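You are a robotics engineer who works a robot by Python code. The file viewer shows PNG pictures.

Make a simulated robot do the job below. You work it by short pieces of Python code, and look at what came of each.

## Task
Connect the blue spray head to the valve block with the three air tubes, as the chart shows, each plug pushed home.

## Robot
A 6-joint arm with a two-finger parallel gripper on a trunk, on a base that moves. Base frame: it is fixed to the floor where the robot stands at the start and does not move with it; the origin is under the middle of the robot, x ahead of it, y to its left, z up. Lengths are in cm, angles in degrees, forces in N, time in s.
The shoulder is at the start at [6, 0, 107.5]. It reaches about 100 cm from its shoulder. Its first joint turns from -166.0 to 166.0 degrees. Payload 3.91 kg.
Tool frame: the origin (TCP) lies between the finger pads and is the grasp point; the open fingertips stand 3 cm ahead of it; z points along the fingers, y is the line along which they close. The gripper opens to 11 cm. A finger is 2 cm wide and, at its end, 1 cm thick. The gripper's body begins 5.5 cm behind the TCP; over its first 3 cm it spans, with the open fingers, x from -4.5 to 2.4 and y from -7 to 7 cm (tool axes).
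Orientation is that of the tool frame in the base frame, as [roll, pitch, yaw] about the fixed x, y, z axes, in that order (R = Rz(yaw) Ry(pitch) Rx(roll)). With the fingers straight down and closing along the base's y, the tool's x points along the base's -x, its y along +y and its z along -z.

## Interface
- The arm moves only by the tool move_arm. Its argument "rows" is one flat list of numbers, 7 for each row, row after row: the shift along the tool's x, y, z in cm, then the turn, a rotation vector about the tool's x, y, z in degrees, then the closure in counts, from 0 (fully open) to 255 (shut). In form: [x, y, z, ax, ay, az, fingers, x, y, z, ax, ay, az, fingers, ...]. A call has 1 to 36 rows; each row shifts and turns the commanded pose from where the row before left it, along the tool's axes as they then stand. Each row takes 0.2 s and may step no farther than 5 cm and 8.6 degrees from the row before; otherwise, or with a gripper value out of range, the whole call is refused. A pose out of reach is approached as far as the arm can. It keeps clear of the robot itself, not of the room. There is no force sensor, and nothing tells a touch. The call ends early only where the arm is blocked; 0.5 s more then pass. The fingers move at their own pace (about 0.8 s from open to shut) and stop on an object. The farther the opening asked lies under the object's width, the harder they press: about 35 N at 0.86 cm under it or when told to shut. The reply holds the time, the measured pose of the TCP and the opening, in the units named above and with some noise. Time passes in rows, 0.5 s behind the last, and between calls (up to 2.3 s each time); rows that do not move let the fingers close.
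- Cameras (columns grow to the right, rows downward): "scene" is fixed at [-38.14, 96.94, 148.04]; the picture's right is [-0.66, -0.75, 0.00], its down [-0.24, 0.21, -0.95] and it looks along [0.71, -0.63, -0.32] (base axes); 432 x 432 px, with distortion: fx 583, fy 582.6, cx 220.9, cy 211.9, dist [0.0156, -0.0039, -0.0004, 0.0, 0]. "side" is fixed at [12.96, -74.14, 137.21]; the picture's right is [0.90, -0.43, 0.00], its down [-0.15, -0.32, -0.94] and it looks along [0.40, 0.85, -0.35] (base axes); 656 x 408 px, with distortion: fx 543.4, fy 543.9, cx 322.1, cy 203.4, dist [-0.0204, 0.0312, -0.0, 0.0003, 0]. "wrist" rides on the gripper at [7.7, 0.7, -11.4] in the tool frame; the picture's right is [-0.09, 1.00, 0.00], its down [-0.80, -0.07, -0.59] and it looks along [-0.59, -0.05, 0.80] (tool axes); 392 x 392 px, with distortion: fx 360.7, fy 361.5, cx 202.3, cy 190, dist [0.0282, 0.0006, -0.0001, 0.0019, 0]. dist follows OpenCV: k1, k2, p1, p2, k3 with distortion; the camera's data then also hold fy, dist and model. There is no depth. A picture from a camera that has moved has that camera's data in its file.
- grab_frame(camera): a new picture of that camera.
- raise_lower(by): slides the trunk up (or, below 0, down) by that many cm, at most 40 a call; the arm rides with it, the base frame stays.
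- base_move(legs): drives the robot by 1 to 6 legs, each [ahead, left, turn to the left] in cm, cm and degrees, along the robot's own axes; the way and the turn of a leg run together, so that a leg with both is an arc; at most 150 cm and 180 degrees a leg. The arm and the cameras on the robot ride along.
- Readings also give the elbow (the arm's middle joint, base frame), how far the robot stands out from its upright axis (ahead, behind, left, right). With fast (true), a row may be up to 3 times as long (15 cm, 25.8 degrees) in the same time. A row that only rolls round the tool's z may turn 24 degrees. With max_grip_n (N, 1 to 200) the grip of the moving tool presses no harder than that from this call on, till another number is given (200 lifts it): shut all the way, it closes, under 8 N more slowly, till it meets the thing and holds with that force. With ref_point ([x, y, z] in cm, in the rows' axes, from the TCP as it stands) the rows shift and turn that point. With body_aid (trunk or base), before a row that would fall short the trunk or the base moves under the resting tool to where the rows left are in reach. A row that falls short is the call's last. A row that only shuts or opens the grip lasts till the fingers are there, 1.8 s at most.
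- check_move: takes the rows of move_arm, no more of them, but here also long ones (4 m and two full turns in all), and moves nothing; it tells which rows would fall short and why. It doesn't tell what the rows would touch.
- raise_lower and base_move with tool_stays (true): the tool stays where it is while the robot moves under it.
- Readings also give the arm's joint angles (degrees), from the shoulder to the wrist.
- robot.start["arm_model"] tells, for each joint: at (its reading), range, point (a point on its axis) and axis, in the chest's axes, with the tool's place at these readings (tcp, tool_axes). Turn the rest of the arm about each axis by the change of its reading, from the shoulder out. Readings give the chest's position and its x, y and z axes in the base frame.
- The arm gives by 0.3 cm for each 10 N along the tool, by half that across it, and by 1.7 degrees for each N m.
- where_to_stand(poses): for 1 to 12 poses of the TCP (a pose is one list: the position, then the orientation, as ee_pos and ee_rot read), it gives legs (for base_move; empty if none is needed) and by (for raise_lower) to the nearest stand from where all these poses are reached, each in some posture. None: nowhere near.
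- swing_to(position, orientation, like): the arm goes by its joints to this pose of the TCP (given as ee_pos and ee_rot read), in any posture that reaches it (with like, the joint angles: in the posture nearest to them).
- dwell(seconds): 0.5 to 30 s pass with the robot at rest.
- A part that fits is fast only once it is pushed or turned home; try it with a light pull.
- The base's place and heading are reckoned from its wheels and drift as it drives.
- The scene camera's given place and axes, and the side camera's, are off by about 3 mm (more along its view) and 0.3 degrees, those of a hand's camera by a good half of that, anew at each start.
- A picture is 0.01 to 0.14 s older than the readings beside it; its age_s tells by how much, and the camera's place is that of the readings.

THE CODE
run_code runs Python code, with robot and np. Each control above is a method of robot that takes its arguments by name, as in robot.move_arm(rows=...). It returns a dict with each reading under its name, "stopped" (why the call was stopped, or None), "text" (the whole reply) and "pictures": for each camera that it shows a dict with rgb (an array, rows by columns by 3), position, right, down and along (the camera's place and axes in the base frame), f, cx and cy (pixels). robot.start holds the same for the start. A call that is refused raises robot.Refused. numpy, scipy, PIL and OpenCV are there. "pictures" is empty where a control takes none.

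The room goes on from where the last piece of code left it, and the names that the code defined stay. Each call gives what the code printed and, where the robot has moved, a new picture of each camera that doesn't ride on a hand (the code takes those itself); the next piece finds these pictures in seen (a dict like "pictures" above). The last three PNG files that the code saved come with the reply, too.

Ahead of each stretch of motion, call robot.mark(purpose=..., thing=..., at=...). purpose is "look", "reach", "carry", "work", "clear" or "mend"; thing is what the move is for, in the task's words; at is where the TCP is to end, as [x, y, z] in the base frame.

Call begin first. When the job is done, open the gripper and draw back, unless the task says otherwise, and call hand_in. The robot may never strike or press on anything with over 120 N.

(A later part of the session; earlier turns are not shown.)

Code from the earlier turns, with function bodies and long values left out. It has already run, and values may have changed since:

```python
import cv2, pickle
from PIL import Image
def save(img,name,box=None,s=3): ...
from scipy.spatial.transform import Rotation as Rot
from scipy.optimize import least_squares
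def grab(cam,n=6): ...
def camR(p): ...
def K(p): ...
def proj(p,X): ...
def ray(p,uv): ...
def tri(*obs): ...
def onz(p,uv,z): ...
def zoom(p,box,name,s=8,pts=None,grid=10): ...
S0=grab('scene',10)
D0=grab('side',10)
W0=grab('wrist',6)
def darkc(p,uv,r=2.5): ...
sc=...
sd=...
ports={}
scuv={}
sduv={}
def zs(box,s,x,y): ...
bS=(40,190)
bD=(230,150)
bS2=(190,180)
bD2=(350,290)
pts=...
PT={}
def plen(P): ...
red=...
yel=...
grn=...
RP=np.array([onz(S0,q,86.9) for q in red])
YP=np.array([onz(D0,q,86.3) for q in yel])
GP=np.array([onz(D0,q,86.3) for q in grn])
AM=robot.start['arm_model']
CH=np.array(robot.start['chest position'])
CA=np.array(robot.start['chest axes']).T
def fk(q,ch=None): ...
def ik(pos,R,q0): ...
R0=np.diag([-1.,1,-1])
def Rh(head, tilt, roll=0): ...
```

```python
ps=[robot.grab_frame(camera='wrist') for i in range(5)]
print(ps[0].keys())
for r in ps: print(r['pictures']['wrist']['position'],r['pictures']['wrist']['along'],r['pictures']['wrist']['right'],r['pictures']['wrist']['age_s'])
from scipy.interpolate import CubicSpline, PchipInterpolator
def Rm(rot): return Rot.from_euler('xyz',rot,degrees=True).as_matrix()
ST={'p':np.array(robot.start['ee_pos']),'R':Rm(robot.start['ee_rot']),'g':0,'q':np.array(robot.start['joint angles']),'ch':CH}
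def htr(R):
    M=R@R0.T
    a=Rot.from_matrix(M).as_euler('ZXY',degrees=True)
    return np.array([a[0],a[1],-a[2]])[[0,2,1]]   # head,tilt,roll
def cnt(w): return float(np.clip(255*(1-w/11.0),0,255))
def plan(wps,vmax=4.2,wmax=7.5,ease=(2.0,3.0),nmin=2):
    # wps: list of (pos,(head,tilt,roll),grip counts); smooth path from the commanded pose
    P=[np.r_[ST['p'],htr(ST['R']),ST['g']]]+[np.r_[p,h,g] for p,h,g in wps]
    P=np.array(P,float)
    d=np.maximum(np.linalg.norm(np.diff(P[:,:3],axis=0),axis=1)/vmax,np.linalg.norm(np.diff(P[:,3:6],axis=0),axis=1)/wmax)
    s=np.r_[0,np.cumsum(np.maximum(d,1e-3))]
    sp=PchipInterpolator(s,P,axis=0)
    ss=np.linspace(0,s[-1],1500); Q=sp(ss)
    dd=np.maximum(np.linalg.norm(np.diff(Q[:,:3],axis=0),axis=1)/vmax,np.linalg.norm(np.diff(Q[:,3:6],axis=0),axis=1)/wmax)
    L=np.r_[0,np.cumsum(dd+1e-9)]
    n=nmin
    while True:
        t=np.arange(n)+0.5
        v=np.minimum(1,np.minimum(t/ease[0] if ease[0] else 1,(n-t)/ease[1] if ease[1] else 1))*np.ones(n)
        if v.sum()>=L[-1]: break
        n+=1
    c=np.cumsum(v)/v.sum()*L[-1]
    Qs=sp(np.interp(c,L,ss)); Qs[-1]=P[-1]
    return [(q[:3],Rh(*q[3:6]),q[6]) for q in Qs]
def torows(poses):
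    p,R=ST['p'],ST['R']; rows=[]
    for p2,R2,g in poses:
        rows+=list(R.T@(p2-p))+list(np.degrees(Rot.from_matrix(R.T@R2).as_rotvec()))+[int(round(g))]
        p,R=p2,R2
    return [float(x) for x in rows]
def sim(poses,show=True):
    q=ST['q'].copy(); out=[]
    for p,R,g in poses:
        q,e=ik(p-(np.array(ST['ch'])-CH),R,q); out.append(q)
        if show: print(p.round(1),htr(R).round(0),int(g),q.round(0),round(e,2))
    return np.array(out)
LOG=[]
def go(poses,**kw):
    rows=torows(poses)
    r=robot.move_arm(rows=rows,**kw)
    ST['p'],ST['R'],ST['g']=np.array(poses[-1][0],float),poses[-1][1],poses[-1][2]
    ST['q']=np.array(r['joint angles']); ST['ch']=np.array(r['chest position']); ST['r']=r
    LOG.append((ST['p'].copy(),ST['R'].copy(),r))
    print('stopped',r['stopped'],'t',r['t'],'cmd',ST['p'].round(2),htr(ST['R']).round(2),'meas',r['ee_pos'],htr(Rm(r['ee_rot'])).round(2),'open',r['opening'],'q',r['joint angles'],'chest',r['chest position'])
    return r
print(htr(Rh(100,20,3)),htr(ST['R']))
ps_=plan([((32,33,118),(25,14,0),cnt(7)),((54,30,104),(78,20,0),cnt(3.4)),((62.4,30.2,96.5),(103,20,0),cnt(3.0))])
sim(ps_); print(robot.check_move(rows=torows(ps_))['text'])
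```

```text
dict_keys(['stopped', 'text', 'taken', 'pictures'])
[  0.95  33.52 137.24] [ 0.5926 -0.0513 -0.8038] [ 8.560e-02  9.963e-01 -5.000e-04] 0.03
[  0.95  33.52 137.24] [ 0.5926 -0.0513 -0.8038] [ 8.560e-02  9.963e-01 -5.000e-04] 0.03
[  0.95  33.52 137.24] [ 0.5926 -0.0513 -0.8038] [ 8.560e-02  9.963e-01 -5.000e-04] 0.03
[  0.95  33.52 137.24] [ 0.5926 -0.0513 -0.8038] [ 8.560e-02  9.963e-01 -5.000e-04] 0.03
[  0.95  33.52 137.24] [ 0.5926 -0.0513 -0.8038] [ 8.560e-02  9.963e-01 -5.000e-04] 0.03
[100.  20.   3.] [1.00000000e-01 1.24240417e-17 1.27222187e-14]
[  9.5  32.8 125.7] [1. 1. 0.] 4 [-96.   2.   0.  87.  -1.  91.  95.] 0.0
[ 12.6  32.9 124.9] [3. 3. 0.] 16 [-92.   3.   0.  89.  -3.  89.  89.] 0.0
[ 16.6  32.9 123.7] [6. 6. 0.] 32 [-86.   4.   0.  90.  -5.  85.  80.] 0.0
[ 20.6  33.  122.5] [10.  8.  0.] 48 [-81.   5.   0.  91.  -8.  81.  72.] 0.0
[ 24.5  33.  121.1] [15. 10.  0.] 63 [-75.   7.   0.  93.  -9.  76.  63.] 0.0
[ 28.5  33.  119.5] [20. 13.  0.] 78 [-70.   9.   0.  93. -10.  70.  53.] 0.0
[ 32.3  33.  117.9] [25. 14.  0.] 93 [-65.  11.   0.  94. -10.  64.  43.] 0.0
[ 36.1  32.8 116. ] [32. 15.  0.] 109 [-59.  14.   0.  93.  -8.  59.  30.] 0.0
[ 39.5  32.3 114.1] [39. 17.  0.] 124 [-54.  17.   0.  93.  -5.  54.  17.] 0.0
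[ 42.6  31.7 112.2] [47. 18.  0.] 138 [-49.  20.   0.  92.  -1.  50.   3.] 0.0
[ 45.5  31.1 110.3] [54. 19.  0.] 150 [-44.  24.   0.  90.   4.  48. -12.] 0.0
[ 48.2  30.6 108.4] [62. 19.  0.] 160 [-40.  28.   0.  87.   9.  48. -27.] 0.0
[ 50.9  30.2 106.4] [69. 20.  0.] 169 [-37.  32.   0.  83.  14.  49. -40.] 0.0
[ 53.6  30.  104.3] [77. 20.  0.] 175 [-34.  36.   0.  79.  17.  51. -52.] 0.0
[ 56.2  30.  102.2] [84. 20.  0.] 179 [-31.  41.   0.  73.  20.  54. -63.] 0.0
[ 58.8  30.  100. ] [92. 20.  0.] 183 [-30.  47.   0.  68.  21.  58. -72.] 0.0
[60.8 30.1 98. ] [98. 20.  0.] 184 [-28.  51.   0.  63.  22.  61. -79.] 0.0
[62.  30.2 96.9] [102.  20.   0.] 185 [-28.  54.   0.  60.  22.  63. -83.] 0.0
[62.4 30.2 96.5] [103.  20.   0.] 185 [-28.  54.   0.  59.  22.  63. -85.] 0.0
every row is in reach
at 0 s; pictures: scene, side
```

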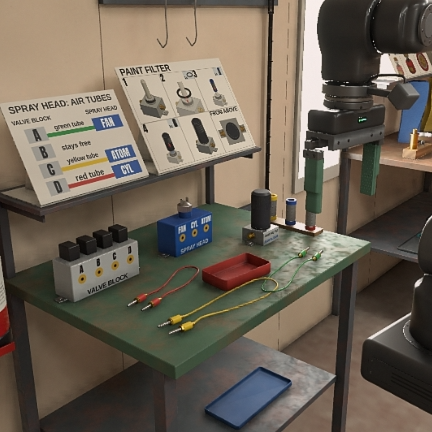

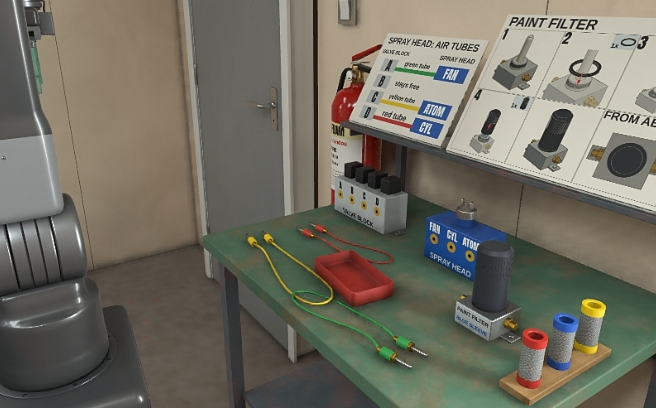

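```python
def hv(h): return np.array([np.cos(np.radians(h)),np.sin(np.radians(h)),0])
gR1=np.r_[(PT['red1_body']-1.2*hv(103))[:2],89.6]
robot.mark(purpose='reach',thing='red tube, first plug',at=gR1.round(1).tolist())
pre=gR1+np.array([0,0,5.0])-1.0*hv(103)
ps_=plan([((32,32.5,118),(28,14,0),cnt(7)),((55,30,103.5),(82,20,0),cnt(3.4)),(pre,(103,20,0),cnt(3.0))])
r=go(ps_)
print(r['text'])
W1=grab('wrist',6); print({k:v for k,v in W1.items() if k!='rgb'})
zoom(W1,(0,0,392,392),'w.png',s=3,pts=proj(W1,[PT[k] for k in ['red1_body','red2_body','red1_tip','red2_tip']]),grid=20)
```

```text
stopped None t 5.2 cmd [62.88 29.49 94.6 ] [103.  20.   0.] meas [63.01, 29.16, 94.64] [ 1.0297e+02  2.0000e+01 -9.0000e-02] open 3.12 q [-26.5, 55.6, 0.0, 59.3, 22.2, 61.8, -86.5] chest [0.24, 0.2, 107.45]
t: 5.2
ee_pos: [63.01, 29.16, 94.64]
ee_rot: [-179.9, 20.0, -77.0]
opening: 3.12
joint angles: [-26.5, 55.6, 0.0, 59.3, 22.2, 61.8, -86.5]
elbow: [35.17, 14.96, 135.92]
joints allow a turn about the tool's z of: [250.0, -80.0]
trunk travel left (down, up): [-49.0, 5.0]
robot x, y, heading: [0.07, -0.02, 0.0]
stands out: [69.7, 28.0, 33.4, 28.0]
chest position: [0.24, 0.2, 107.45]
chest axes: [[1.0, 0.0, -0.0016], [0.0, 1.0, -0.001], [0.0016, 0.001, 1.0]]
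{'position': array([ 64.99,  18.25, 102.64]), 'right': array([-0.9893, -0.1428,  0.0296]), 'down': array([-0.0546,  0.5509,  0.8328]), 'along': array([-0.1352,  0.8222, -0.5528]), 'f': 360.7, 'cx': 202.3, 'cy': 190.0, 'fy': 361.5, 'dist': array([ 0.0282,  0.0006, -0.0001,  0.0019,  0.    ]), 'model': 'radial', 'age_s': 0.038}
at 5 s; pictures: scene, side, w.png
```

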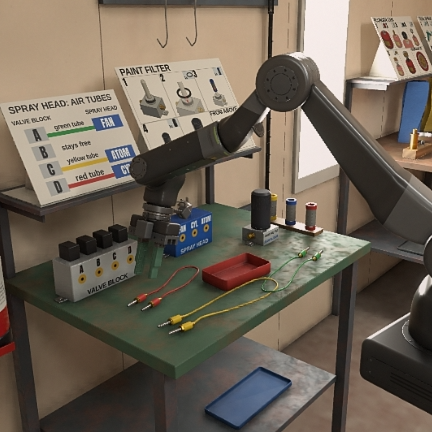

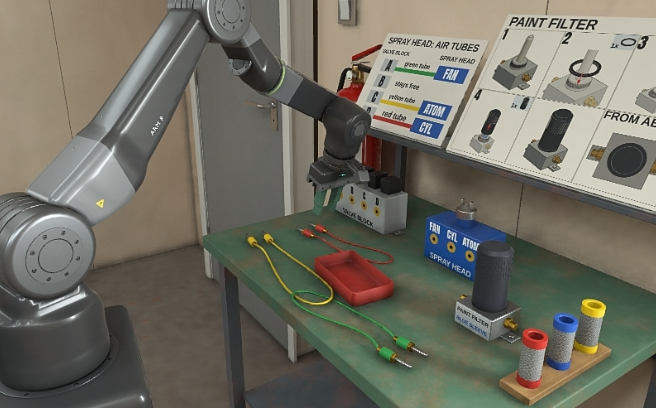

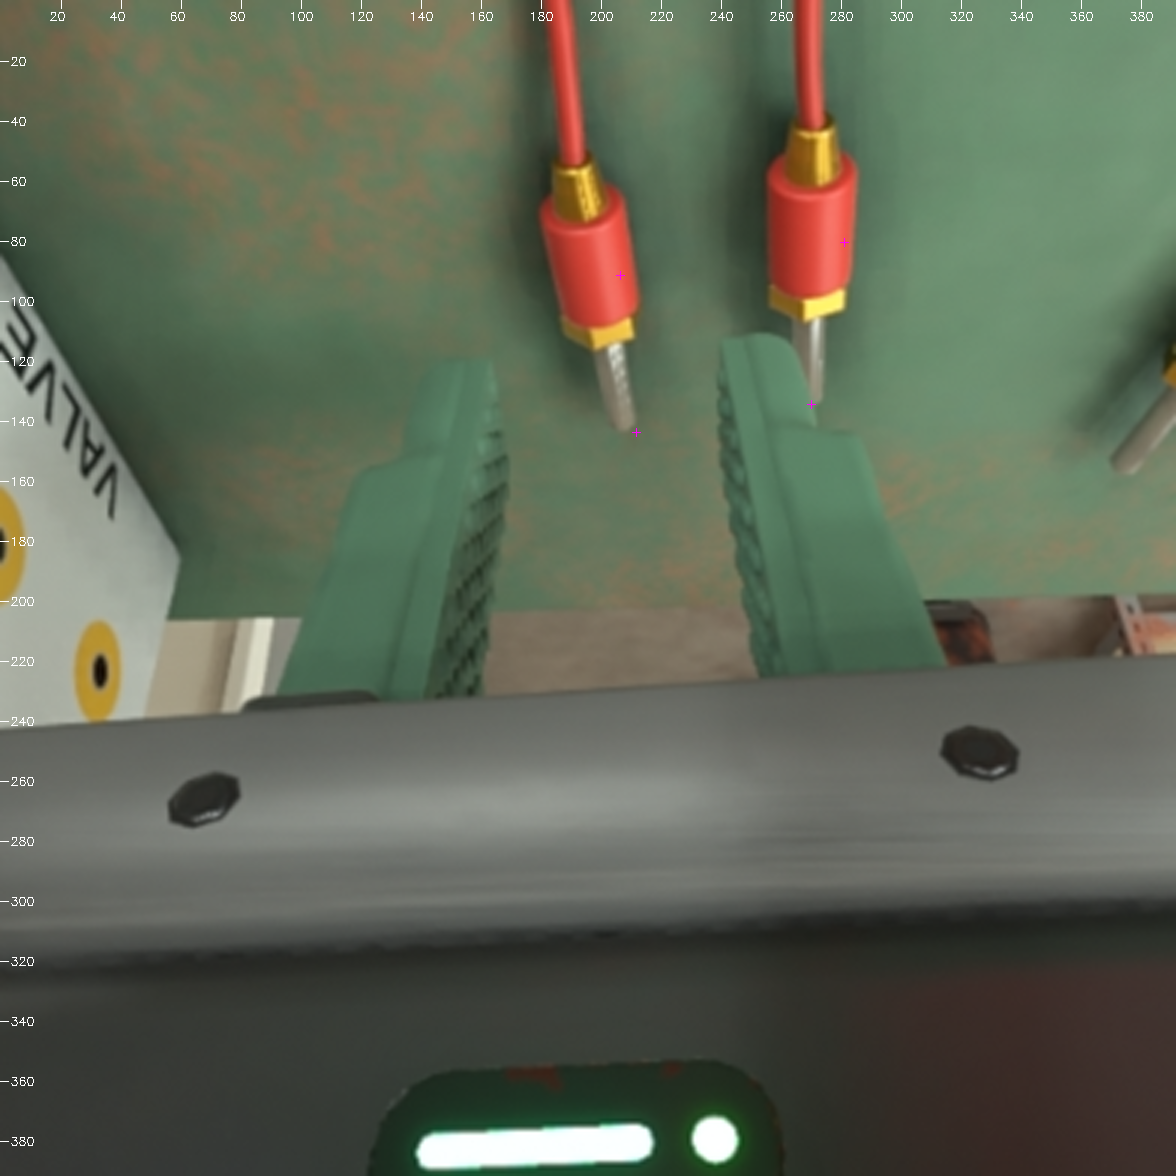

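```python
def tool2w(p,R,X): return np.array(p)+np.atleast_2d(X)@R.T
def campose_tcp(W):
    # tool pose from wrist camera's reported pose
    Rc=camR(W); R=Rc.T@RCT; return np.array(W['position'])-R@TCT,R
R_s=Rm(robot.start['ee_rot'])
RCT=camR(W0)@R_s   # rows: camera axes in tool frame
RCT1=camR(W1)@Rm(ST['r']['ee_rot'])
print(RCT.round(4),RCT1.round(4))
print(R_s.T@(W0['position']-np.array(robot.start['ee_pos'])), Rm(ST['r']['ee_rot']).T@(W1['position']-np.array(ST['r']['ee_pos'])))
TCT=np.array([7.7,0.7,-11.4])
RCT=Rot.from_matrix([RCT,RCT1]).mean().as_matrix()
p1,R1=campose_tcp(W1); print(p1,htr(R1))
hw=3.12/2
fp=tool2w(p1,R1,[[1,hw,3],[1,-hw,3],[-1,hw,3],[-1,-hw,3],[1,hw+1,3],[1,-hw-1,3],[1,hw,0],[1,-hw,0],[-1,hw,0],[-1,-hw,0]])
zoom(W1,(125,25,300,200),'a.png',s=7,pts=proj(W1,fp))
p0,R0_=campose_tcp(W0); hw=10.99/2
fp=tool2w(p0,R0_,[[1,hw,3],[1,-hw,3],[-1,hw,3],[-1,-hw,3],[1,hw+1,3],[1,-hw-1,3]])
a=zoom(W0,(20,95,120,195),None,s=7,pts=proj(W0,fp)); b=zoom(W0,(292,85,392,185),None,s=7,pts=proj(W0,fp))
Image.fromarray(np.hstack([a,b])).save('b.png')
S1=grab('scene',8); D1=grab('side',8)
a=zoom(S1,(110,200,200,320),None,s=8,pts=proj(S1,tool2w(p1,R1,[[x,y,3] for x in (1,-1) for y in (1.56,-1.56,2.56,-2.56)])))
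b=zoom(D1,(280,130,370,250),None,s=8,pts=proj(D1,tool2w(p1,R1,[[x,y,3] for x in (1,-1) for y in (1.56,-1.56,2.56,-2.56)])))
Image.fromarray(np.hstack([a,b])).save('c.png')
```

```text
[[-8.730e-02  9.962e-01  5.000e-04]
 [-8.008e-01 -6.990e-02 -5.949e-01]
 [-5.926e-01 -5.230e-02  8.038e-01]] [[-0.0885  0.9961 -0.001 ]
 [-0.8008 -0.0718 -0.5946]
 [-0.5924 -0.0518  0.804 ]]
[  7.53878424   0.70315872 -11.3       ] [  7.67166805   0.50523035 -11.30658001]
[63.18286273 29.25907018 94.56072846] [ 1.02949103e+02  1.99957054e+01 -4.10673409e-02]
at 5 s; pictures: a.png, b.png, c.png
```

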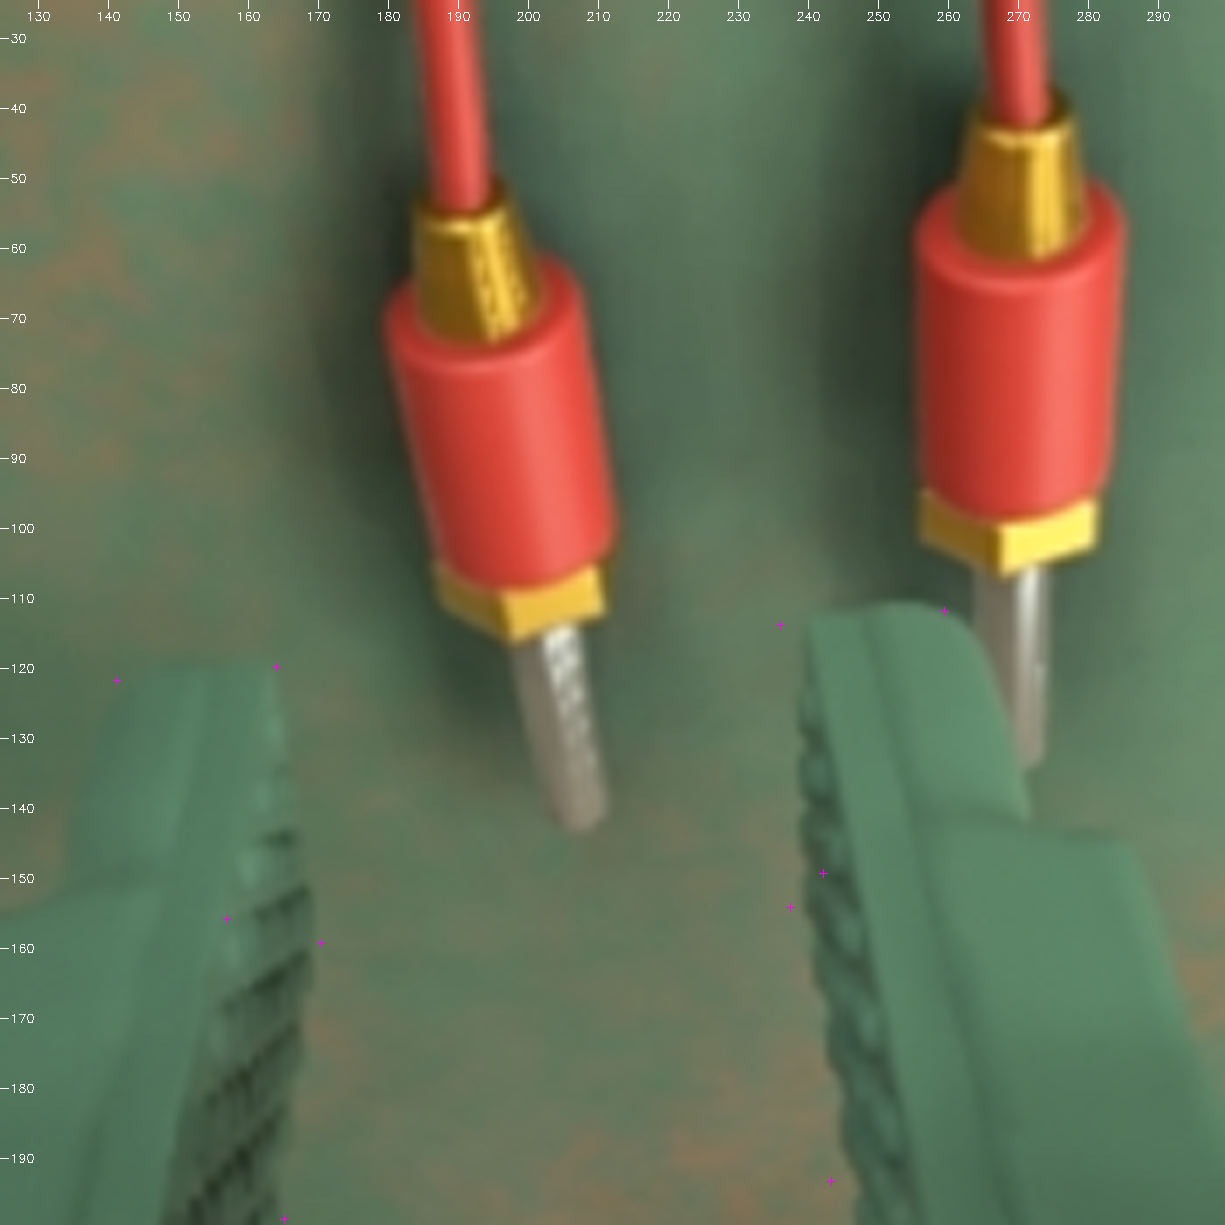

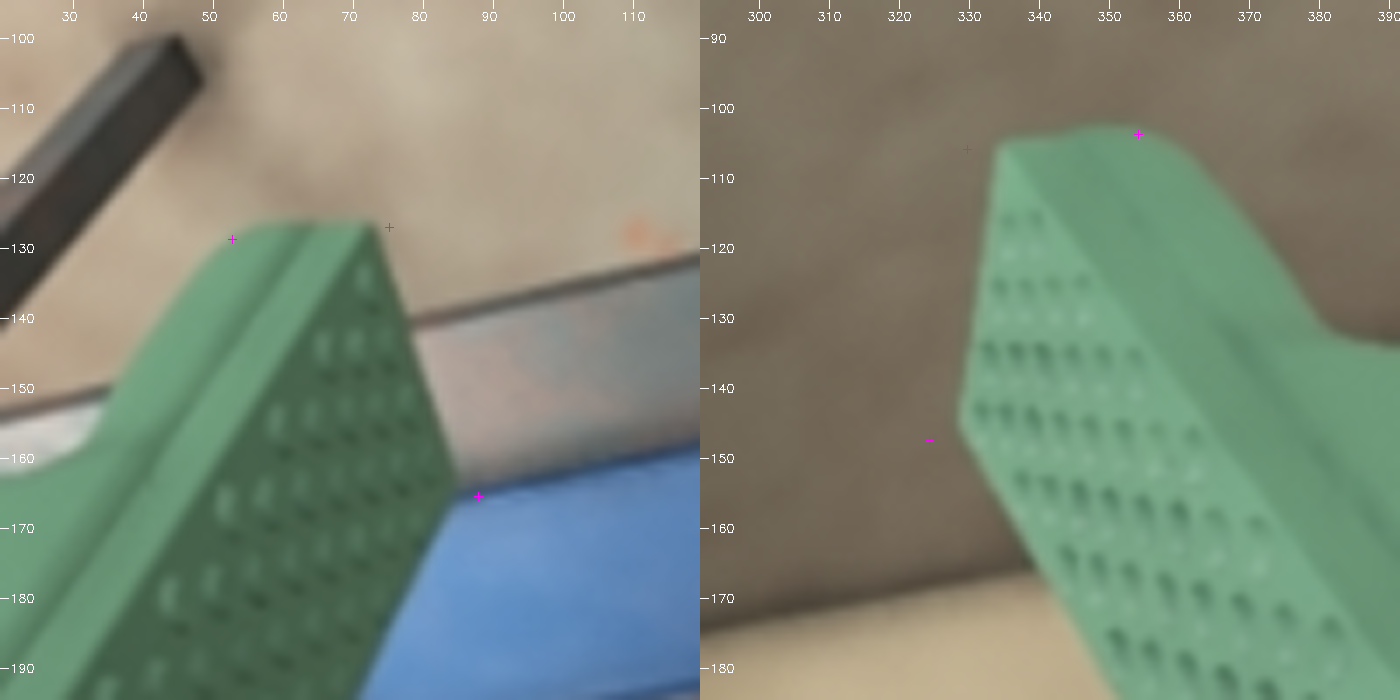

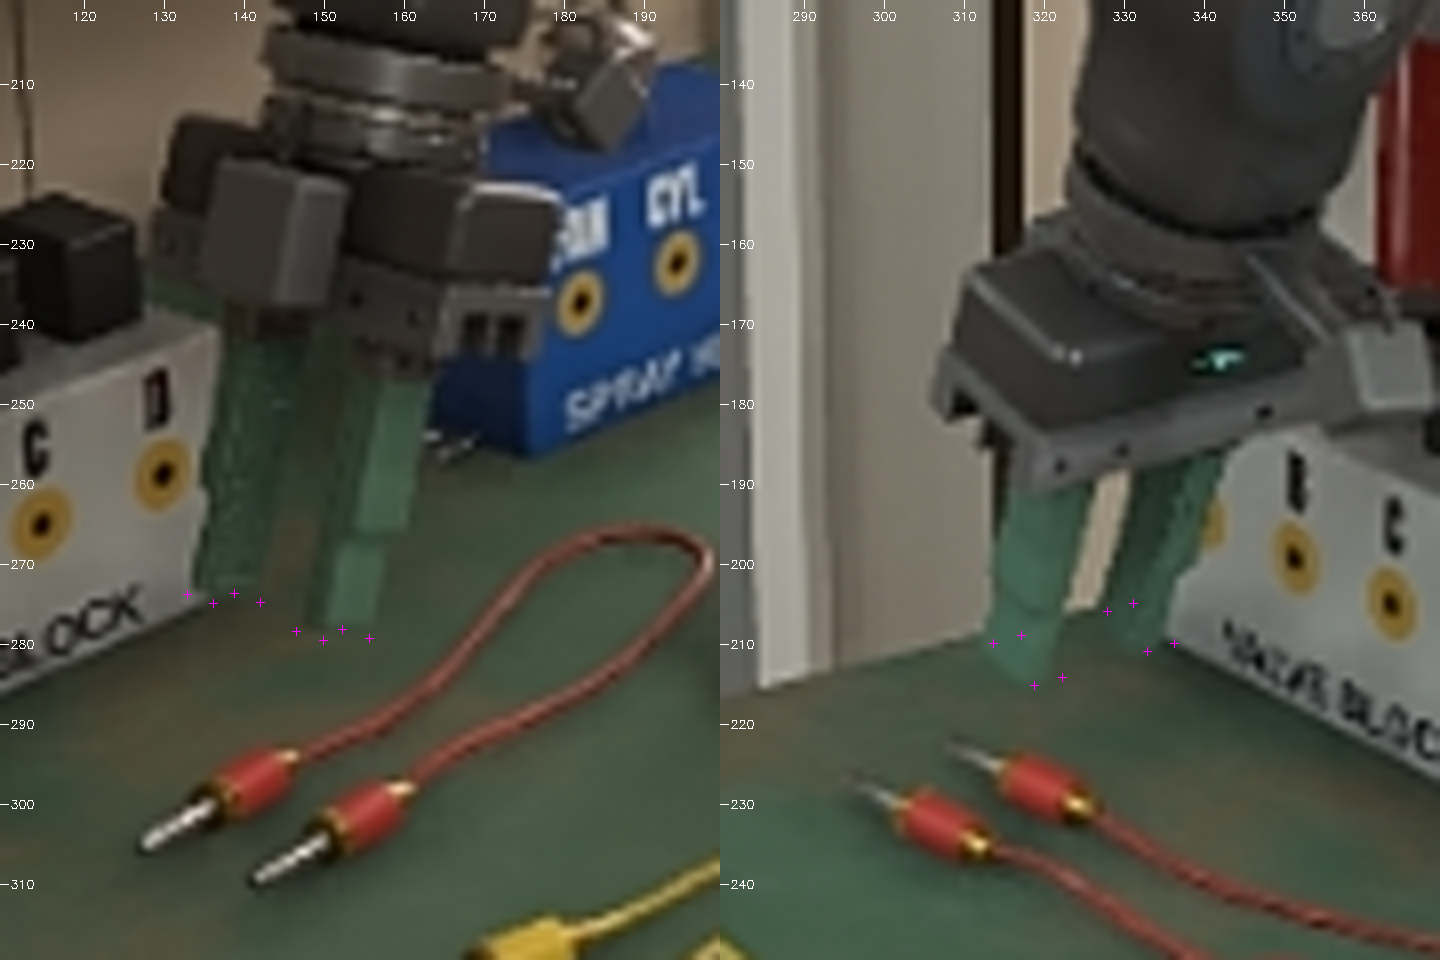

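```python
def adj(p,d,wrist=False):
    # d: 3 shift (camera axes) + 3 rot (deg, camera axes)
    q=dict(p); R=camR(p)
    q['position']=np.array(p['position'])+R.T@d[:3]
    R2=Rot.from_rotvec(np.radians(d[3:6])).as_matrix().T@R
    q['right'],q['down'],q['along']=R2
    return q
WT={'position':TCT.copy(),'right':RCT[0],'down':RCT[1],'along':RCT[2],'f':W0['f'],'fy':W0['fy'],'cx':W0['cx'],'cy':W0['cy'],'dist':W0['dist']}
OBS=[] # (camname, pic, point name, uv, sigma)
for k in sc:
    OBS+=[('scene',S0,k,scuv[k],0.12),('side',D0,k,sduv[k],0.12)]
for k in ['red1_tip','red2_tip','yel1_tip','yel2_tip','grn1_tip','grn2_tip','vb_botD','vb_botA','sh_botL','sh_topL','filter_botL','red1_body','red2_body','yel1_body','yel2_body','grn1_body','grn2_body']:
    OBS+=[('scene',S0,k,pts[k][0],0.4),('side',D0,k,pts[k][1],0.4)]
a=darkc(W1,(33.3,223),r=7); print(a)
OBS+=[('wrist',W1,'A',a,0.5),('wrist',W1,'vb_botA',(60,185.5),0.8),('wrist',W1,'red1_tip',(207.5,142),1),('wrist',W1,'yel1_tip',(374,155),1),('wrist',W1,'red1_body',(197.2,84.5),1.5),('wrist',W1,'red2_body',(269.9,75),1.5)]
FING=[((1,-1),10.99,(73,126.2)),((-1,-1),10.99,(85.5,163.8)),((1,1),10.99,(334.2,105.2)),((-1,1),10.99,(328.5,145.3)),((1,-1),3.1,(163,119.2)),((1,1),3.1,(240.2,112.3))]
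def BA(verbose=True):
    names=sorted({o[2] for o in OBS}); ix={n:i for i,n in enumerate(names)}
    wf=[]
    for o in OBS:
        if o[0]=='wrist' and not any(o[1] is w for w in wf): wf.append(o[1])
    X0=np.array([ {**PT,**ports}[n] for n in names])
    nw=len(wf)
    def unpack(x): return x[:6],x[6:12],x[12:18],x[18:21],x[21:21+6*nw].reshape(nw,6),x[21+6*nw:].reshape(-1,3)
    def f(x,det=False):
        ds,dd,dw,fo,dr,X=unpack(x); res=[];cache={};D=[]
        for c,p,n,uv,s in OBS:
            if id(p) not in cache:
                if c=='wrist':
                    i=[j for j,w in enumerate(wf) if w is p][0]; cache[id(p)]=adj(p,dw+dr[i])
                else: cache[id(p)]=adj(p,ds if c=='scene' else dd)
            e=proj(cache[id(p)],X[ix[n]])[0]-np.array(uv); res.append(e/s); D.append((c,n,e.round(2)))
        wt=adj(WT,dw)
        for (sx,sy),o,uv in FING:
            e=proj(wt,[sx*(1+fo[1]),sy*(o/2+fo[0]),3+fo[2]])[0]-np.array(uv); res.append(e/0.7); D.append(('fing',o,e.round(2)))
        pr=np.array([.25,.25,.4,.22,.22,.22])
        res+=[ds/pr,dd/pr,dw/np.array([.13,.13,.2,.13,.13,.13]),fo/np.array([.15,.04,.05]),(dr/np.array([.06,.06,.06,.05,.05,.05])).ravel()]
        # ports level and evenly spaced
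        zs_=np.array([X[ix[k]][2] for k in sc]); res.append((zs_-zs_.mean())/0.02)
        return D if det else np.concatenate(res)
    s=least_squares(f,np.r_[np.zeros(21+6*nw),X0.ravel()])
    ds,dd,dw,fo,dr,X=unpack(s.x)
    if verbose:
        print('cost',s.cost,'scene',ds.round(2),'side',dd.round(2),'wrist',dw.round(2),'fing',fo.round(2),'frames',dr.round(2))
        for d in f(s.x,True):
            if d[0] in('wrist','fing'): print(d)
    return dict(scene=ds,side=dd,wrist=dw,X={n:X[ix[n]] for n in names},dr=dr)
CAL=BA()
for n,x in CAL['X'].items(): print(n,x.round(2))
```

```text
[ 32.93065507 223.41973729]
cost 13.46130477146708 scene [ 0.02 -0.1   0.38 -0.13 -0.05  0.15] side [ 0.16 -0.01 -0.48  0.08  0.14 -0.06] wrist [-0.04  0.04  0.12  0.   -0.05 -0.02] fing [ 0.11 -0.03  0.01] frames [[ 0.01  0.01  0.02  0.   -0.01  0.  ]]
('wrist', 'A', array([ 0.06, -0.07]))
('wrist', 'vb_botA', array([-0.4 , -0.01]))
('wrist', 'red1_tip', array([-0.38, -0.31]))
('wrist', 'yel1_tip', array([-1.06, -0.26]))
('wrist', 'red1_body', array([1.  , 1.21]))
('wrist', 'red2_body', array([2.29, 0.54]))
('fing', 10.99, array([0.13, 0.07]))
('fing', 10.99, array([0.18, 0.14]))
('fing', 10.99, array([ 0.22, -0.56]))
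('fing', 10.99, array([0.2 , 0.05]))
('fing', 3.1, array([-0.27, -0.1 ]))
('fing', 3.1, array([-0.53,  0.43]))
A [72.67 40.68 90.98]
ATOM [79.13 -1.41 90.98]
B [73.4  35.94 90.98]
C [74.13 31.16 90.97]
CYL [78.45  3.38 90.98]
D [74.86 26.41 90.97]
FAN [77.68  8.1  90.97]
filter_botL [ 67.45 -12.52  86.22]
grn1_body [ 55.31 -15.01  86.96]
grn1_tip [ 56.83 -19.31  86.97]
grn2_body [ 51.48 -16.29  86.94]
grn2_tip [ 53.19 -20.54  86.81]
red1_body [62.88 31.55 86.93]
red1_tip [61.7  36.   86.95]
red2_body [59.05 30.42 86.93]
red2_tip [58.12 34.81 86.81]
sh_botL [77.43 10.52 86.16]
sh_topL [77.44 10.54 94.82]
vb_botA [72.33 43.27 86.2 ]
vb_botD [75.43 23.78 86.14]
yel1_body [49.79 31.75 86.94]
yel1_tip [49.98 36.19 86.89]
yel2_body [46.02 31.69 86.88]
yel2_tip [46.27 36.25 86.88]
at 5 s; pictures: none, as the robot has not moved
```

```python
from scipy.ndimage import map_coordinates, gaussian_filter
TZ=86.17
def cw(W): return adj(W,CAL['wrist'])
def cs(S): return adj(S,CAL['scene'])
def cd(D): return adj(D,CAL['side'])
DIM=dict(rb=0.75,rp=0.28,sb0=-1.15,sb1=1.15,tip=4.55)  # s measured from body centre
def axis_of(h,pit): 
    return np.array([np.cos(np.radians(h))*np.cos(np.radians(pit)),np.sin(np.radians(h))*np.cos(np.radians(pit)),np.sin(np.radians(pit))])
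def contour(cam,c,a,dim,parts):
    o=np.array(cam['position']); out=[]
    def frame(P):
        w=o-P; w=w-a*(w@a); dist=np.linalg.norm(w); w/=dist; return w,np.cross(a,w),dist
    w,n,dist=frame(c)
    def side(r,ss,tag):
        k=r/dist
        for sg in (1,-1):
            e=k*w+sg*np.sqrt(1-k*k)*n
            for s in ss: out.append((c+a*s+r*e,c+a*s+(r+0.05)*e,c+a*(s+0.05)+r*e,tag))
    if 'body' in parts: side(dim['rb'],np.linspace(dim['sb0']+0.25,dim['sb1']-0.2,8),'body')
    if 'front' in parts:
        for t in np.radians(np.linspace(-50,50,7)):
            e=np.cos(t)*w+np.sin(t)*n; e2=np.cos(t+0.05)*w+np.sin(t+0.05)*n
            out.append((c+a*dim['sb1']+dim['rb']*e,c+a*(dim['sb1']+0.05)+dim['rb']*e,c+a*dim['sb1']+dim['rb']*e2,'front'))
    if 'rear' in parts:
        for t in np.radians([100,112,124,-100,-112,-124]):
            e=np.cos(t)*w+np.sin(t)*n; e2=np.cos(t+0.05)*w+np.sin(t+0.05)*n; r=dim['rb']-0.04
            out.append((c+a*dim['sb0']+r*e,c+a*(dim['sb0']-0.05)+(r+0.05)*e,c+a*dim['sb0']+r*e2,'rear'))
    if 'pin' in parts: side(dim['rp'],np.linspace(dim['tip']-dim.get('pl',1.6),dim['tip']-0.45,7),'pin')
    if 'tip' in parts:
        ce=c+a*(dim['tip']-dim['rp']); v=ce-o; v/=np.linalg.norm(v); m=a-v*(a@v); m/=np.linalg.norm(m); n2=np.cross(v,m)
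        for t in np.radians([-40,-20,0,20,40]):
            e=np.cos(t)*m+np.sin(t)*n2; e2=np.cos(t+0.05)*m+np.sin(t+0.05)*n2
            out.append((ce+dim['rp']*e,ce+(dim['rp']+0.05)*e,ce+dim['rp']*e2,'tip'))
    return out
def edges(cam,con,rng=3.0):
    img=cam['rgb'].astype(float); L=img.sum(2,keepdims=True)+30
    F=np.dstack([img/L*500,L/3*0.35])
    P=proj(cam,[x[0] for x in con]); Po=proj(cam,[x[1] for x in con]); Pt=proj(cam,[x[2] for x in con])
    T=Pt-P; T/=np.linalg.norm(T,axis=1,keepdims=True); N=np.c_[-T[:,1],T[:,0]]; N*=np.sign(((Po-P)*N).sum(1))[:,None]
    t=np.arange(-rng-1,rng+1.01,0.25); E=[];Wt=[]
    for p,n,tt in zip(P,N,T):
        prof=0
        for k in (-1,0,1):
            xy=p+tt*k*0.8+t[:,None]*n
            prof=prof+np.stack([map_coordinates(F[:,:,c],[xy[:,1],xy[:,0]],order=1,mode='nearest') for c in range(4)],1)/3
        g=np.linalg.norm(prof[8:]-prof[:-8],axis=1); tc=t[4:-4]
        i=np.argmax(g*np.exp(-0.5*(tc/(rng*1.2))**2)); m=np.abs(tc-tc[i])<=1.0; ww=np.clip(g-0.7*g[i],0,None)*m
        E.append(p+n*(ww@tc)/ww.sum()); Wt.append(g[i])
    return np.array(E),N,np.array(Wt)
def fitplug(cam,x0,free,parts=('body','front','rear','pin','tip'),rngs=(4,3,2,1.5),prior=None):
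    x=dict(DIM); x.update(x0)
    def mk(x): return contour(cam,np.array([x['x'],x['y'],x['z']]),axis_of(x['h'],x['p']),x,parts)
    for rng in rngs:
        E,N,Wt=edges(cam,mk(x),rng)
        def f(v):
            y=dict(x); y.update(zip(free,v)); r=((proj(cam,[c[0] for c in mk(y)])-E)*N).sum(1)
            if prior: r=np.r_[r,[(y[k]-m)/s*0.4 for k,(m,s) in prior.items()]]
            return r
        s=least_squares(f,[x[k] for k in free],loss='soft_l1',f_scale=0.4); x.update(zip(free,s.x))
    x['rms']=float(np.sqrt(np.mean(s.fun**2))); x['E']=E; x['P']=proj(cam,[c[0] for c in mk(x)])
    return x
def show(x): print({k:round(float(v),3) for k,v in x.items() if k not in('E','P')})
def drawpts(im,box,s,P,col):
    for u,v in P: cv2.circle(im,(int(round((u-box[0]+0.5)*s)),int(round((v-box[1]+0.5)*s))),2,col,-1)
    return im
c1=cw(W1)
a=fitplug(c1,dict(x=62.9,y=31.55,z=86.92,h=105,p=0),['x','y','h','rb','rp','sb0','tip'],prior={'sb0':(-1.15,1)}); show(a)
b=fitplug(c1,dict(x=59.15,y=30.42,z=86.92,h=103,p=0),['x','y','h','rb','sb0'],parts=('body','front','rear')); show(b)
box=(160,25,300,160); im=zoom(c1,box,None,s=8)
for x in (a,b): drawpts(im,box,8,x['E'],(0,255,255)); drawpts(im,box,8,x['P'],(0,0,255))
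Image.fromarray(im).save('a.png')
```

```text
{'rb': 0.762, 'rp': 0.3, 'sb0': -0.984, 'sb1': 1.15, 'tip': 4.828, 'x': 63.019, 'y': 31.38, 'z': 86.92, 'h': 105.941, 'p': 0.0, 'rms': 0.225}
{'rb': 0.756, 'rp': 0.28, 'sb0': -0.996, 'sb1': 1.15, 'tip': 4.55, 'x': 59.241, 'y': 30.229, 'z': 86.92, 'h': 107.408, 'p': 0.0, 'rms': 0.182}
at 5 s; pictures: a.png
```

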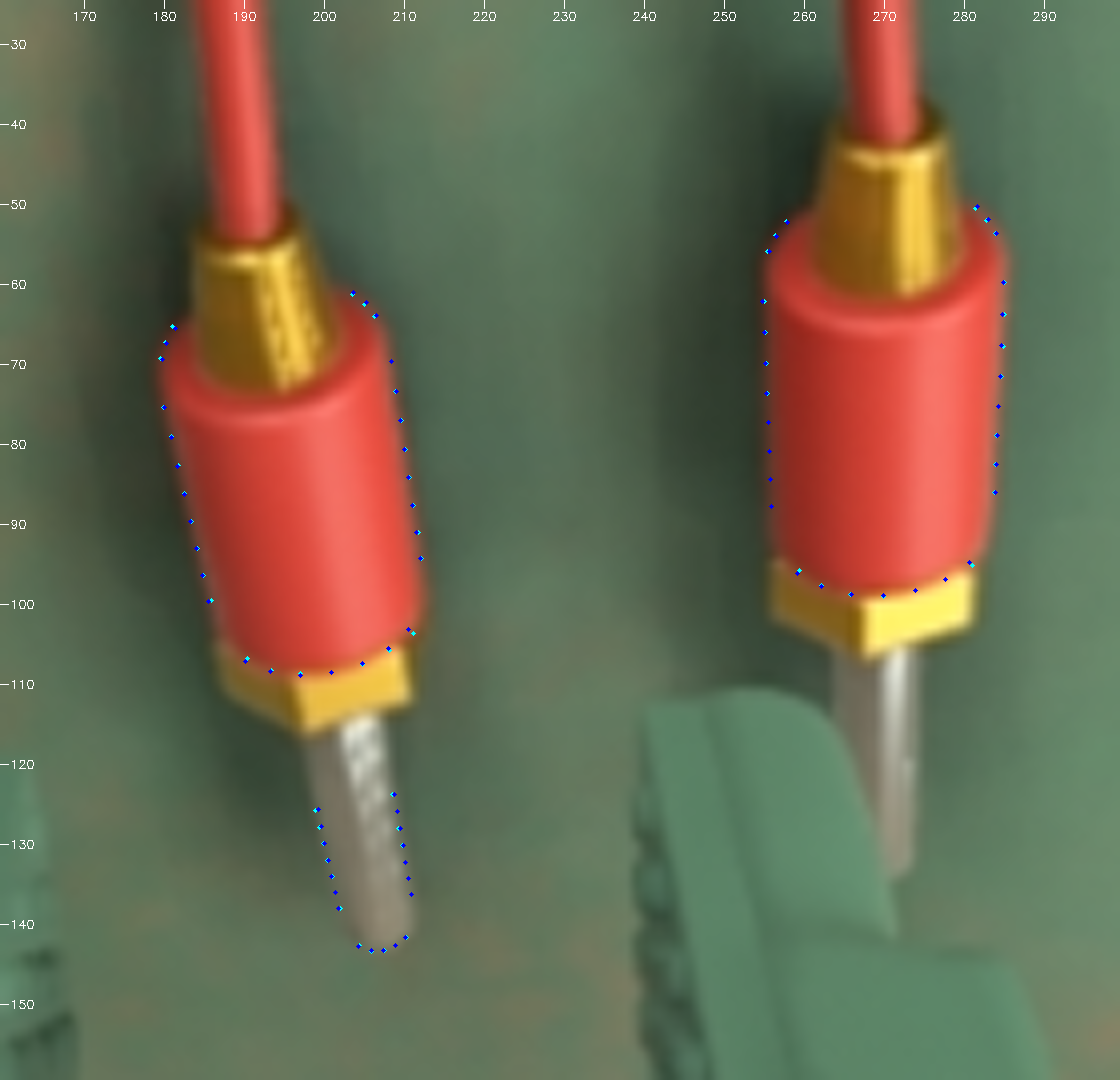

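```python
DIM.update(rb=0.755,rp=0.3,sb0=-1.07,sb1=1.07,tip=4.75)
def sync(W):
    p,R=campose_tcp(W); print('sync',(p-ST['p']).round(2),(htr(R)-htr(ST['R'])).round(2)); ST['p'],ST['R']=p,R
sync(W1)
GZ=TZ+3.27
def grasp_pose(c,h): return np.r_[(np.array([c[0],c[1],0])-0.92*hv(h))[:2],GZ]
g=grasp_pose((63.0,31.45),105.9); print(g)
robot.mark(purpose='reach',thing='red tube, first plug',at=g.round(1).tolist())
ps_=plan([(g+[0,0,2.2]-0.2*hv(105.9),(105.9,20,0),ST['g']),(g,(105.9,20,0),ST['g'])],vmax=2.0,ease=(1.5,2.5))
ps_.append((g,Rh(105.9,20),255))
print(len(ps_))
r=go(ps_)
W2=grab('wrist',6); p,R=campose_tcp(W2); print(p,htr(R))
zoom(W2,(100,50,300,250),'w.png',s=6,grid=20)
```

```text
sync [ 0.3  -0.23 -0.04] [-0.05 -0.   -0.04]
[63.25204248 30.565198   89.44      ]
6
stopped None t 7.2 cmd [63.25 30.57 89.44] [105.9  20.    0. ] meas [63.17, 30.47, 89.35] [106.04  19.9    0.38] open 1.36 q [-27.4, 61.1, 0.0, 57.6, 22.8, 59.4, -89.9] chest [0.25, 0.21, 107.45]
[63.15366511 30.58690465 89.36799423] [105.9335431   19.8934148    0.19756822]
at 7 s; pictures: scene, side, w.png
```

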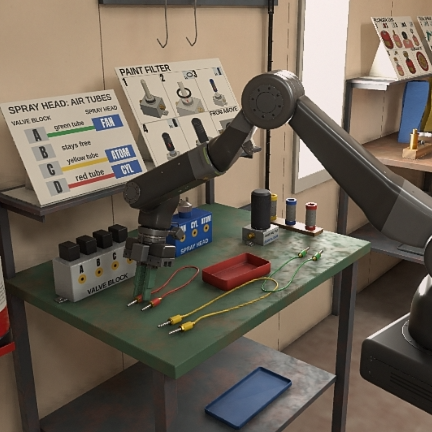

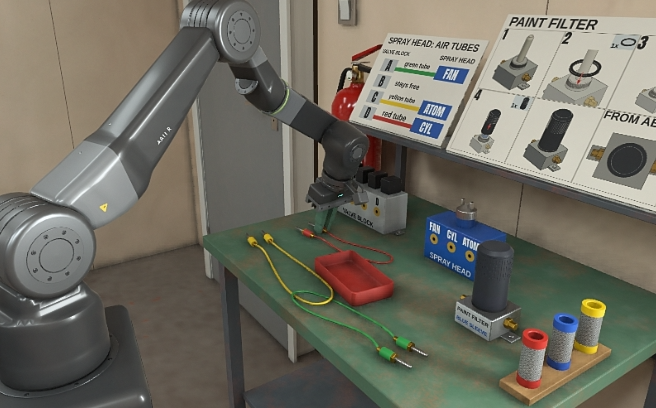

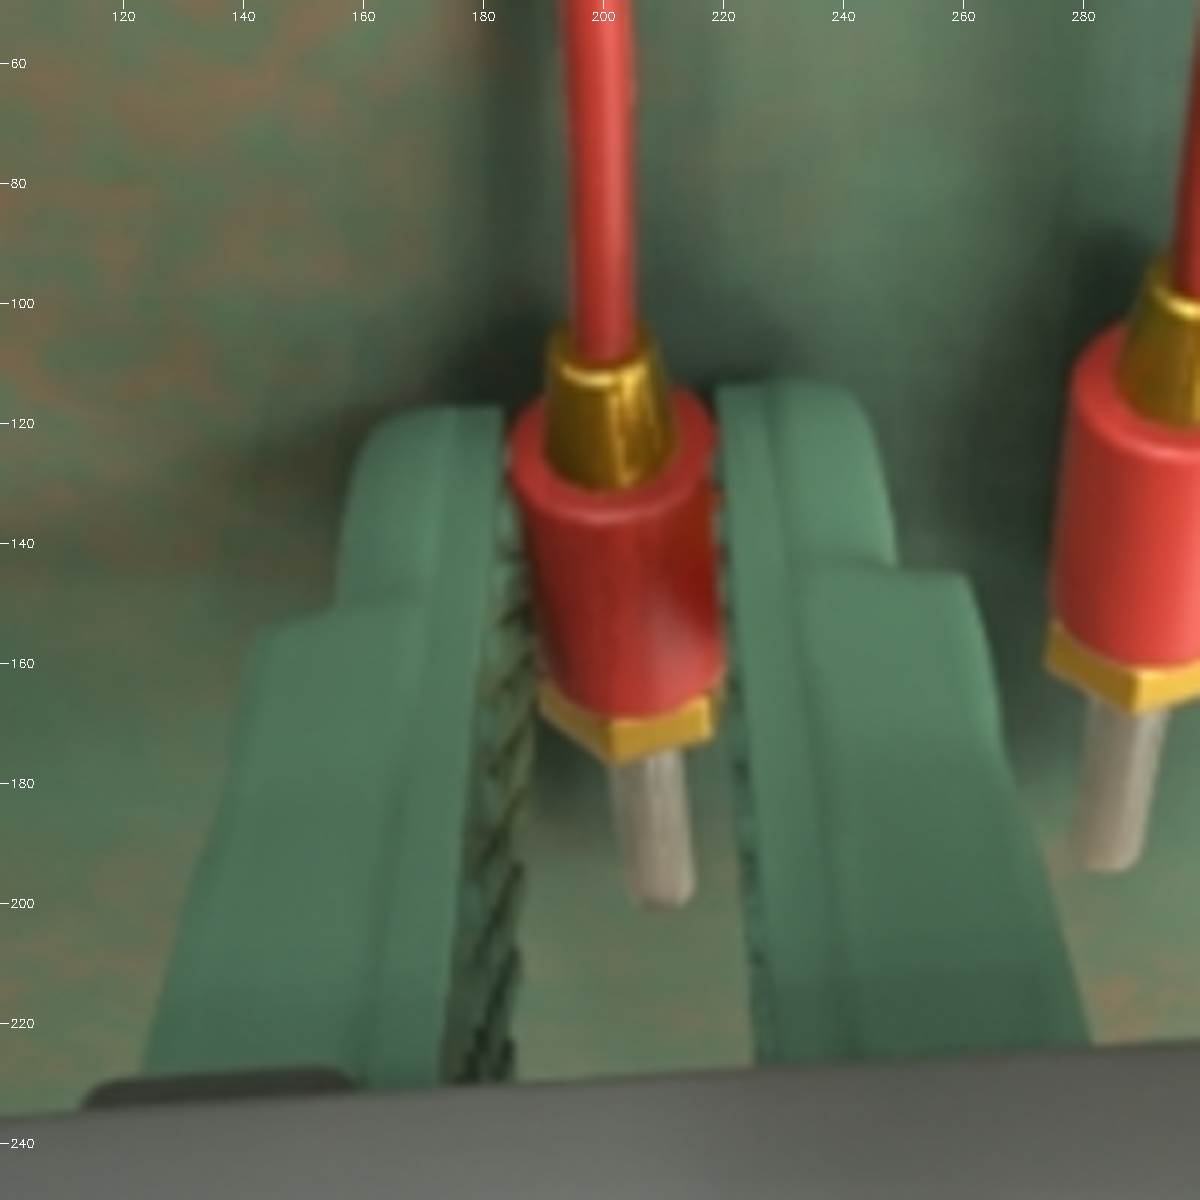

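```python
c2=cw(W2)
a2=fitplug(c2,dict(x=63.0,y=31.45,z=86.92,h=106,p=0,pl=1.3),['x','y','h','tip'],parts=('front','rear','pin','tip')); show(a2)
a3=fitplug(c2,dict(x=63.0,y=31.45,z=86.92,h=106,p=0,pl=1.3),['x','y','z','h','p'],parts=('body','front','rear','pin','tip')); show(a3)
b2=fitplug(c2,dict(x=59.22,y=30.3,z=86.92,h=107,p=0,pl=1.3),['x','y','h','rb','rp','sb0','tip']); show(b2)
box=(160,85,330,215); im=zoom(c2,box,None,s=7)
for x in (a3,b2): drawpts(im,box,7,x['E'],(0,255,255)); drawpts(im,box,7,x['P'],(0,0,255))
Image.fromarray(im).save('a.png')
def inhand(W,x):
    p,R=campose_tcp(W); c=np.array([x['x'],x['y'],x['z']]); a=axis_of(x['h'],x['p'])
    return R.T@(c-p),R.T@a
cT,aT=inhand(W2,a2); print(cT,aT)
BH=8.7
X=CAL['X']; print(np.degrees(np.arctan2(X['D'][0]-X['A'][0],X['A'][1]-X['D'][1])),np.degrees(np.arctan2(X['ATOM'][0]-X['FAN'][0],X['FAN'][1]-X['ATOM'][1])),np.degrees(np.arctan2(X['ATOM'][0]-X['A'][0],X['A'][1]-X['ATOM'][1])))
def tcp_for(port,gap,cT,aT,R): return np.array(port)-gap*hv(BH)-R@(cT+aT*DIM['tip'])
pi=tcp_for(X['CYL'],1.8,cT,aT,Rh(BH,20)); print(pi)
p0=ST['p']
ps_=plan([(p0+[0,-0.6,3.5],(104,20,0),255),((64.5,19,97),(62,20,0),255),((68,5,95),(16,20,0),255),(pi,(BH,20,0),255)],vmax=3.5)
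sim(ps_); print(robot.check_move(rows=torows(ps_))['text'])
```

```text
{'rb': 0.755, 'rp': 0.3, 'sb0': -1.07, 'sb1': 1.07, 'tip': 4.759, 'x': 62.887, 'y': 31.423, 'z': 86.92, 'h': 105.554, 'p': 0.0, 'pl': 1.3, 'rms': 0.274}
{'rb': 0.755, 'rp': 0.3, 'sb0': -1.07, 'sb1': 1.07, 'tip': 4.75, 'x': 62.809, 'y': 31.807, 'z': 86.576, 'h': 105.815, 'p': 1.558, 'pl': 1.3, 'rms': 0.654}
{'rb': 0.752, 'rp': 0.314, 'sb0': -1.041, 'sb1': 1.07, 'tip': 4.797, 'x': 59.196, 'y': 30.237, 'z': 86.92, 'h': 106.71, 'p': 0.0, 'pl': 1.3, 'rms': 0.179}
[0.00841188 0.0186587  2.60038281] [-0.94031439 -0.00662294  0.34024254]
8.714899038499539 8.64285413783102 8.722648191661206
[71.09832231  2.26817329 93.41350062]
[63.3 30.5 90.3] [106.  20.   0.] 255 [-27.  60.   0.  58.  23.  60. -90.] 0.0
[63.3 30.  92.8] [104.  20.   0.] 255 [-27.  58.   0.  58.  22.  61. -88.] 0.0
[63.4 28.1 94.7] [97. 20.  0.] 255 [-26.  55.   0.  61.  22.  60. -82.] 0.0
[63.6 26.3 95.6] [90. 20.  0.] 255 [-24.  53.   0.  64.  22.  57. -77.] 0.0
[63.8 24.4 96.2] [83. 20.  0.] 255 [-23.  51.   0.  66.  21.  54. -71.] 0.0
[64.  22.6 96.7] [75. 20.  0.] 255 [-22.  49.   0.  69.  21.  52. -65.] 0.0
[64.3 20.7 96.9] [68. 20.  0.] 255 [-20.  48.   0.  71.  20.  49. -59.] 0.0
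[64.5 18.7 97. ] [61. 20.  0.] 255 [-19.  47.   0.  73.  18.  46. -53.] 0.0
[64.9 16.6 96.9] [54. 20.  0.] 255 [-18.  47.   0.  74.  17.  44. -47.] 0.0
[65.2 14.5 96.8] [46. 20.  0.] 255 [-16.  46.   0.  76.  15.  41. -40.] 0.0
[65.6 12.4 96.5] [39. 20.  0.] 255 [-15.  46.   0.  77.  13.  39. -33.] 0.0
[66.1 10.2 96.1] [32. 20.  0.] 255 [-13.  46.   0.  78.  10.  37. -26.] 0.0
[66.8  7.9 95.7] [25. 20. -0.] 255 [-12.  47.   0.  78.   7.  35. -18.] 0.0
[67.8  5.4 95.1] [17. 20.  0.] 255 [-10.  48.   0.  78.   4.  34. -10.] 0.0
[69.4  3.5 94.3] [12. 20.  0.] 255 [-9. 50.  0. 76.  2. 34. -5.] 0.0
[70.7  2.6 93.6] [10. 20.  0.] 255 [-8. 52.  0. 74.  1. 35. -2.] 0.0
[71.1  2.3 93.4] [ 9. 20.  0.] 255 [-8. 52.  0. 73.  1. 35. -2.] 0.0
every row is in reach
at 7 s; pictures: scene, side, a.png
```

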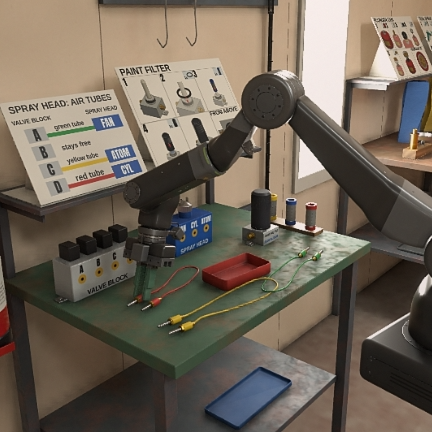

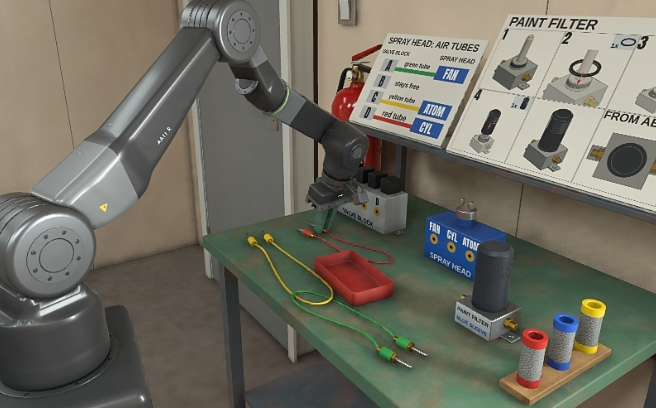

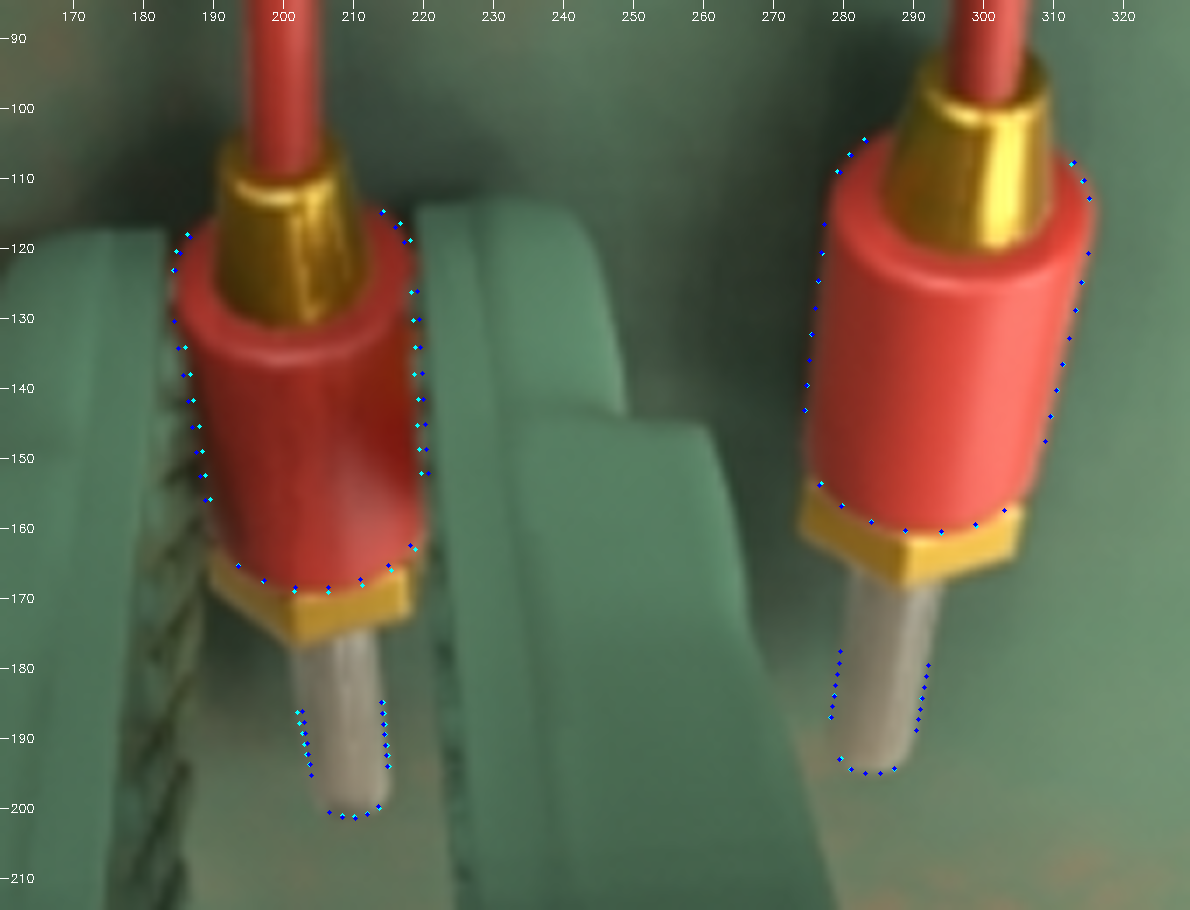

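```python
robot.mark(purpose='carry',thing='red tube, first plug to CYL',at=pi.round(1).tolist())
r=go(ps_)
W3=grab('wrist',6); S3=grab('scene',8); D3=grab('side',8); p,R=campose_tcp(W3); print(p,htr(R))
c3=cw(W3)
def tipw(W,cT,aT):
    p,R=campose_tcp(W); return p+R@(cT+aT*DIM['tip']),R@aT,p+R@cT
t,a_,c_=tipw(W3,cT,aT)
zoom(c3,(80,70,330,250),'w.png',s=5,pts=proj(c3,[X['FAN'],X['CYL'],X['ATOM'],t]),grid=20)
a=zoom(S3,(165,190,255,280),None,s=8,pts=proj(cs(S3),[t,X['CYL']])); b=zoom(D3,(390,190,480,280),None,s=8,pts=proj(cd(D3),[t,X['CYL']]))
Image.fromarray(np.hstack([a,b])).save('b.png')
```

```text
stopped None t 11.6 cmd [71.1   2.27 93.41] [ 8.7 20.   0. ] meas [70.85, 2.35, 93.37] [ 8.97 19.8  -0.09] open 1.36 q [-7.8, 52.3, 0.0, 73.0, 0.4, 34.8, -1.5] chest [0.09, 0.06, 107.51]
[70.96063071  2.36471232 93.53623027] [ 8.94137766 19.72221862 -0.05903906]
at 12 s; pictures: scene, side, w.png, b.png
```

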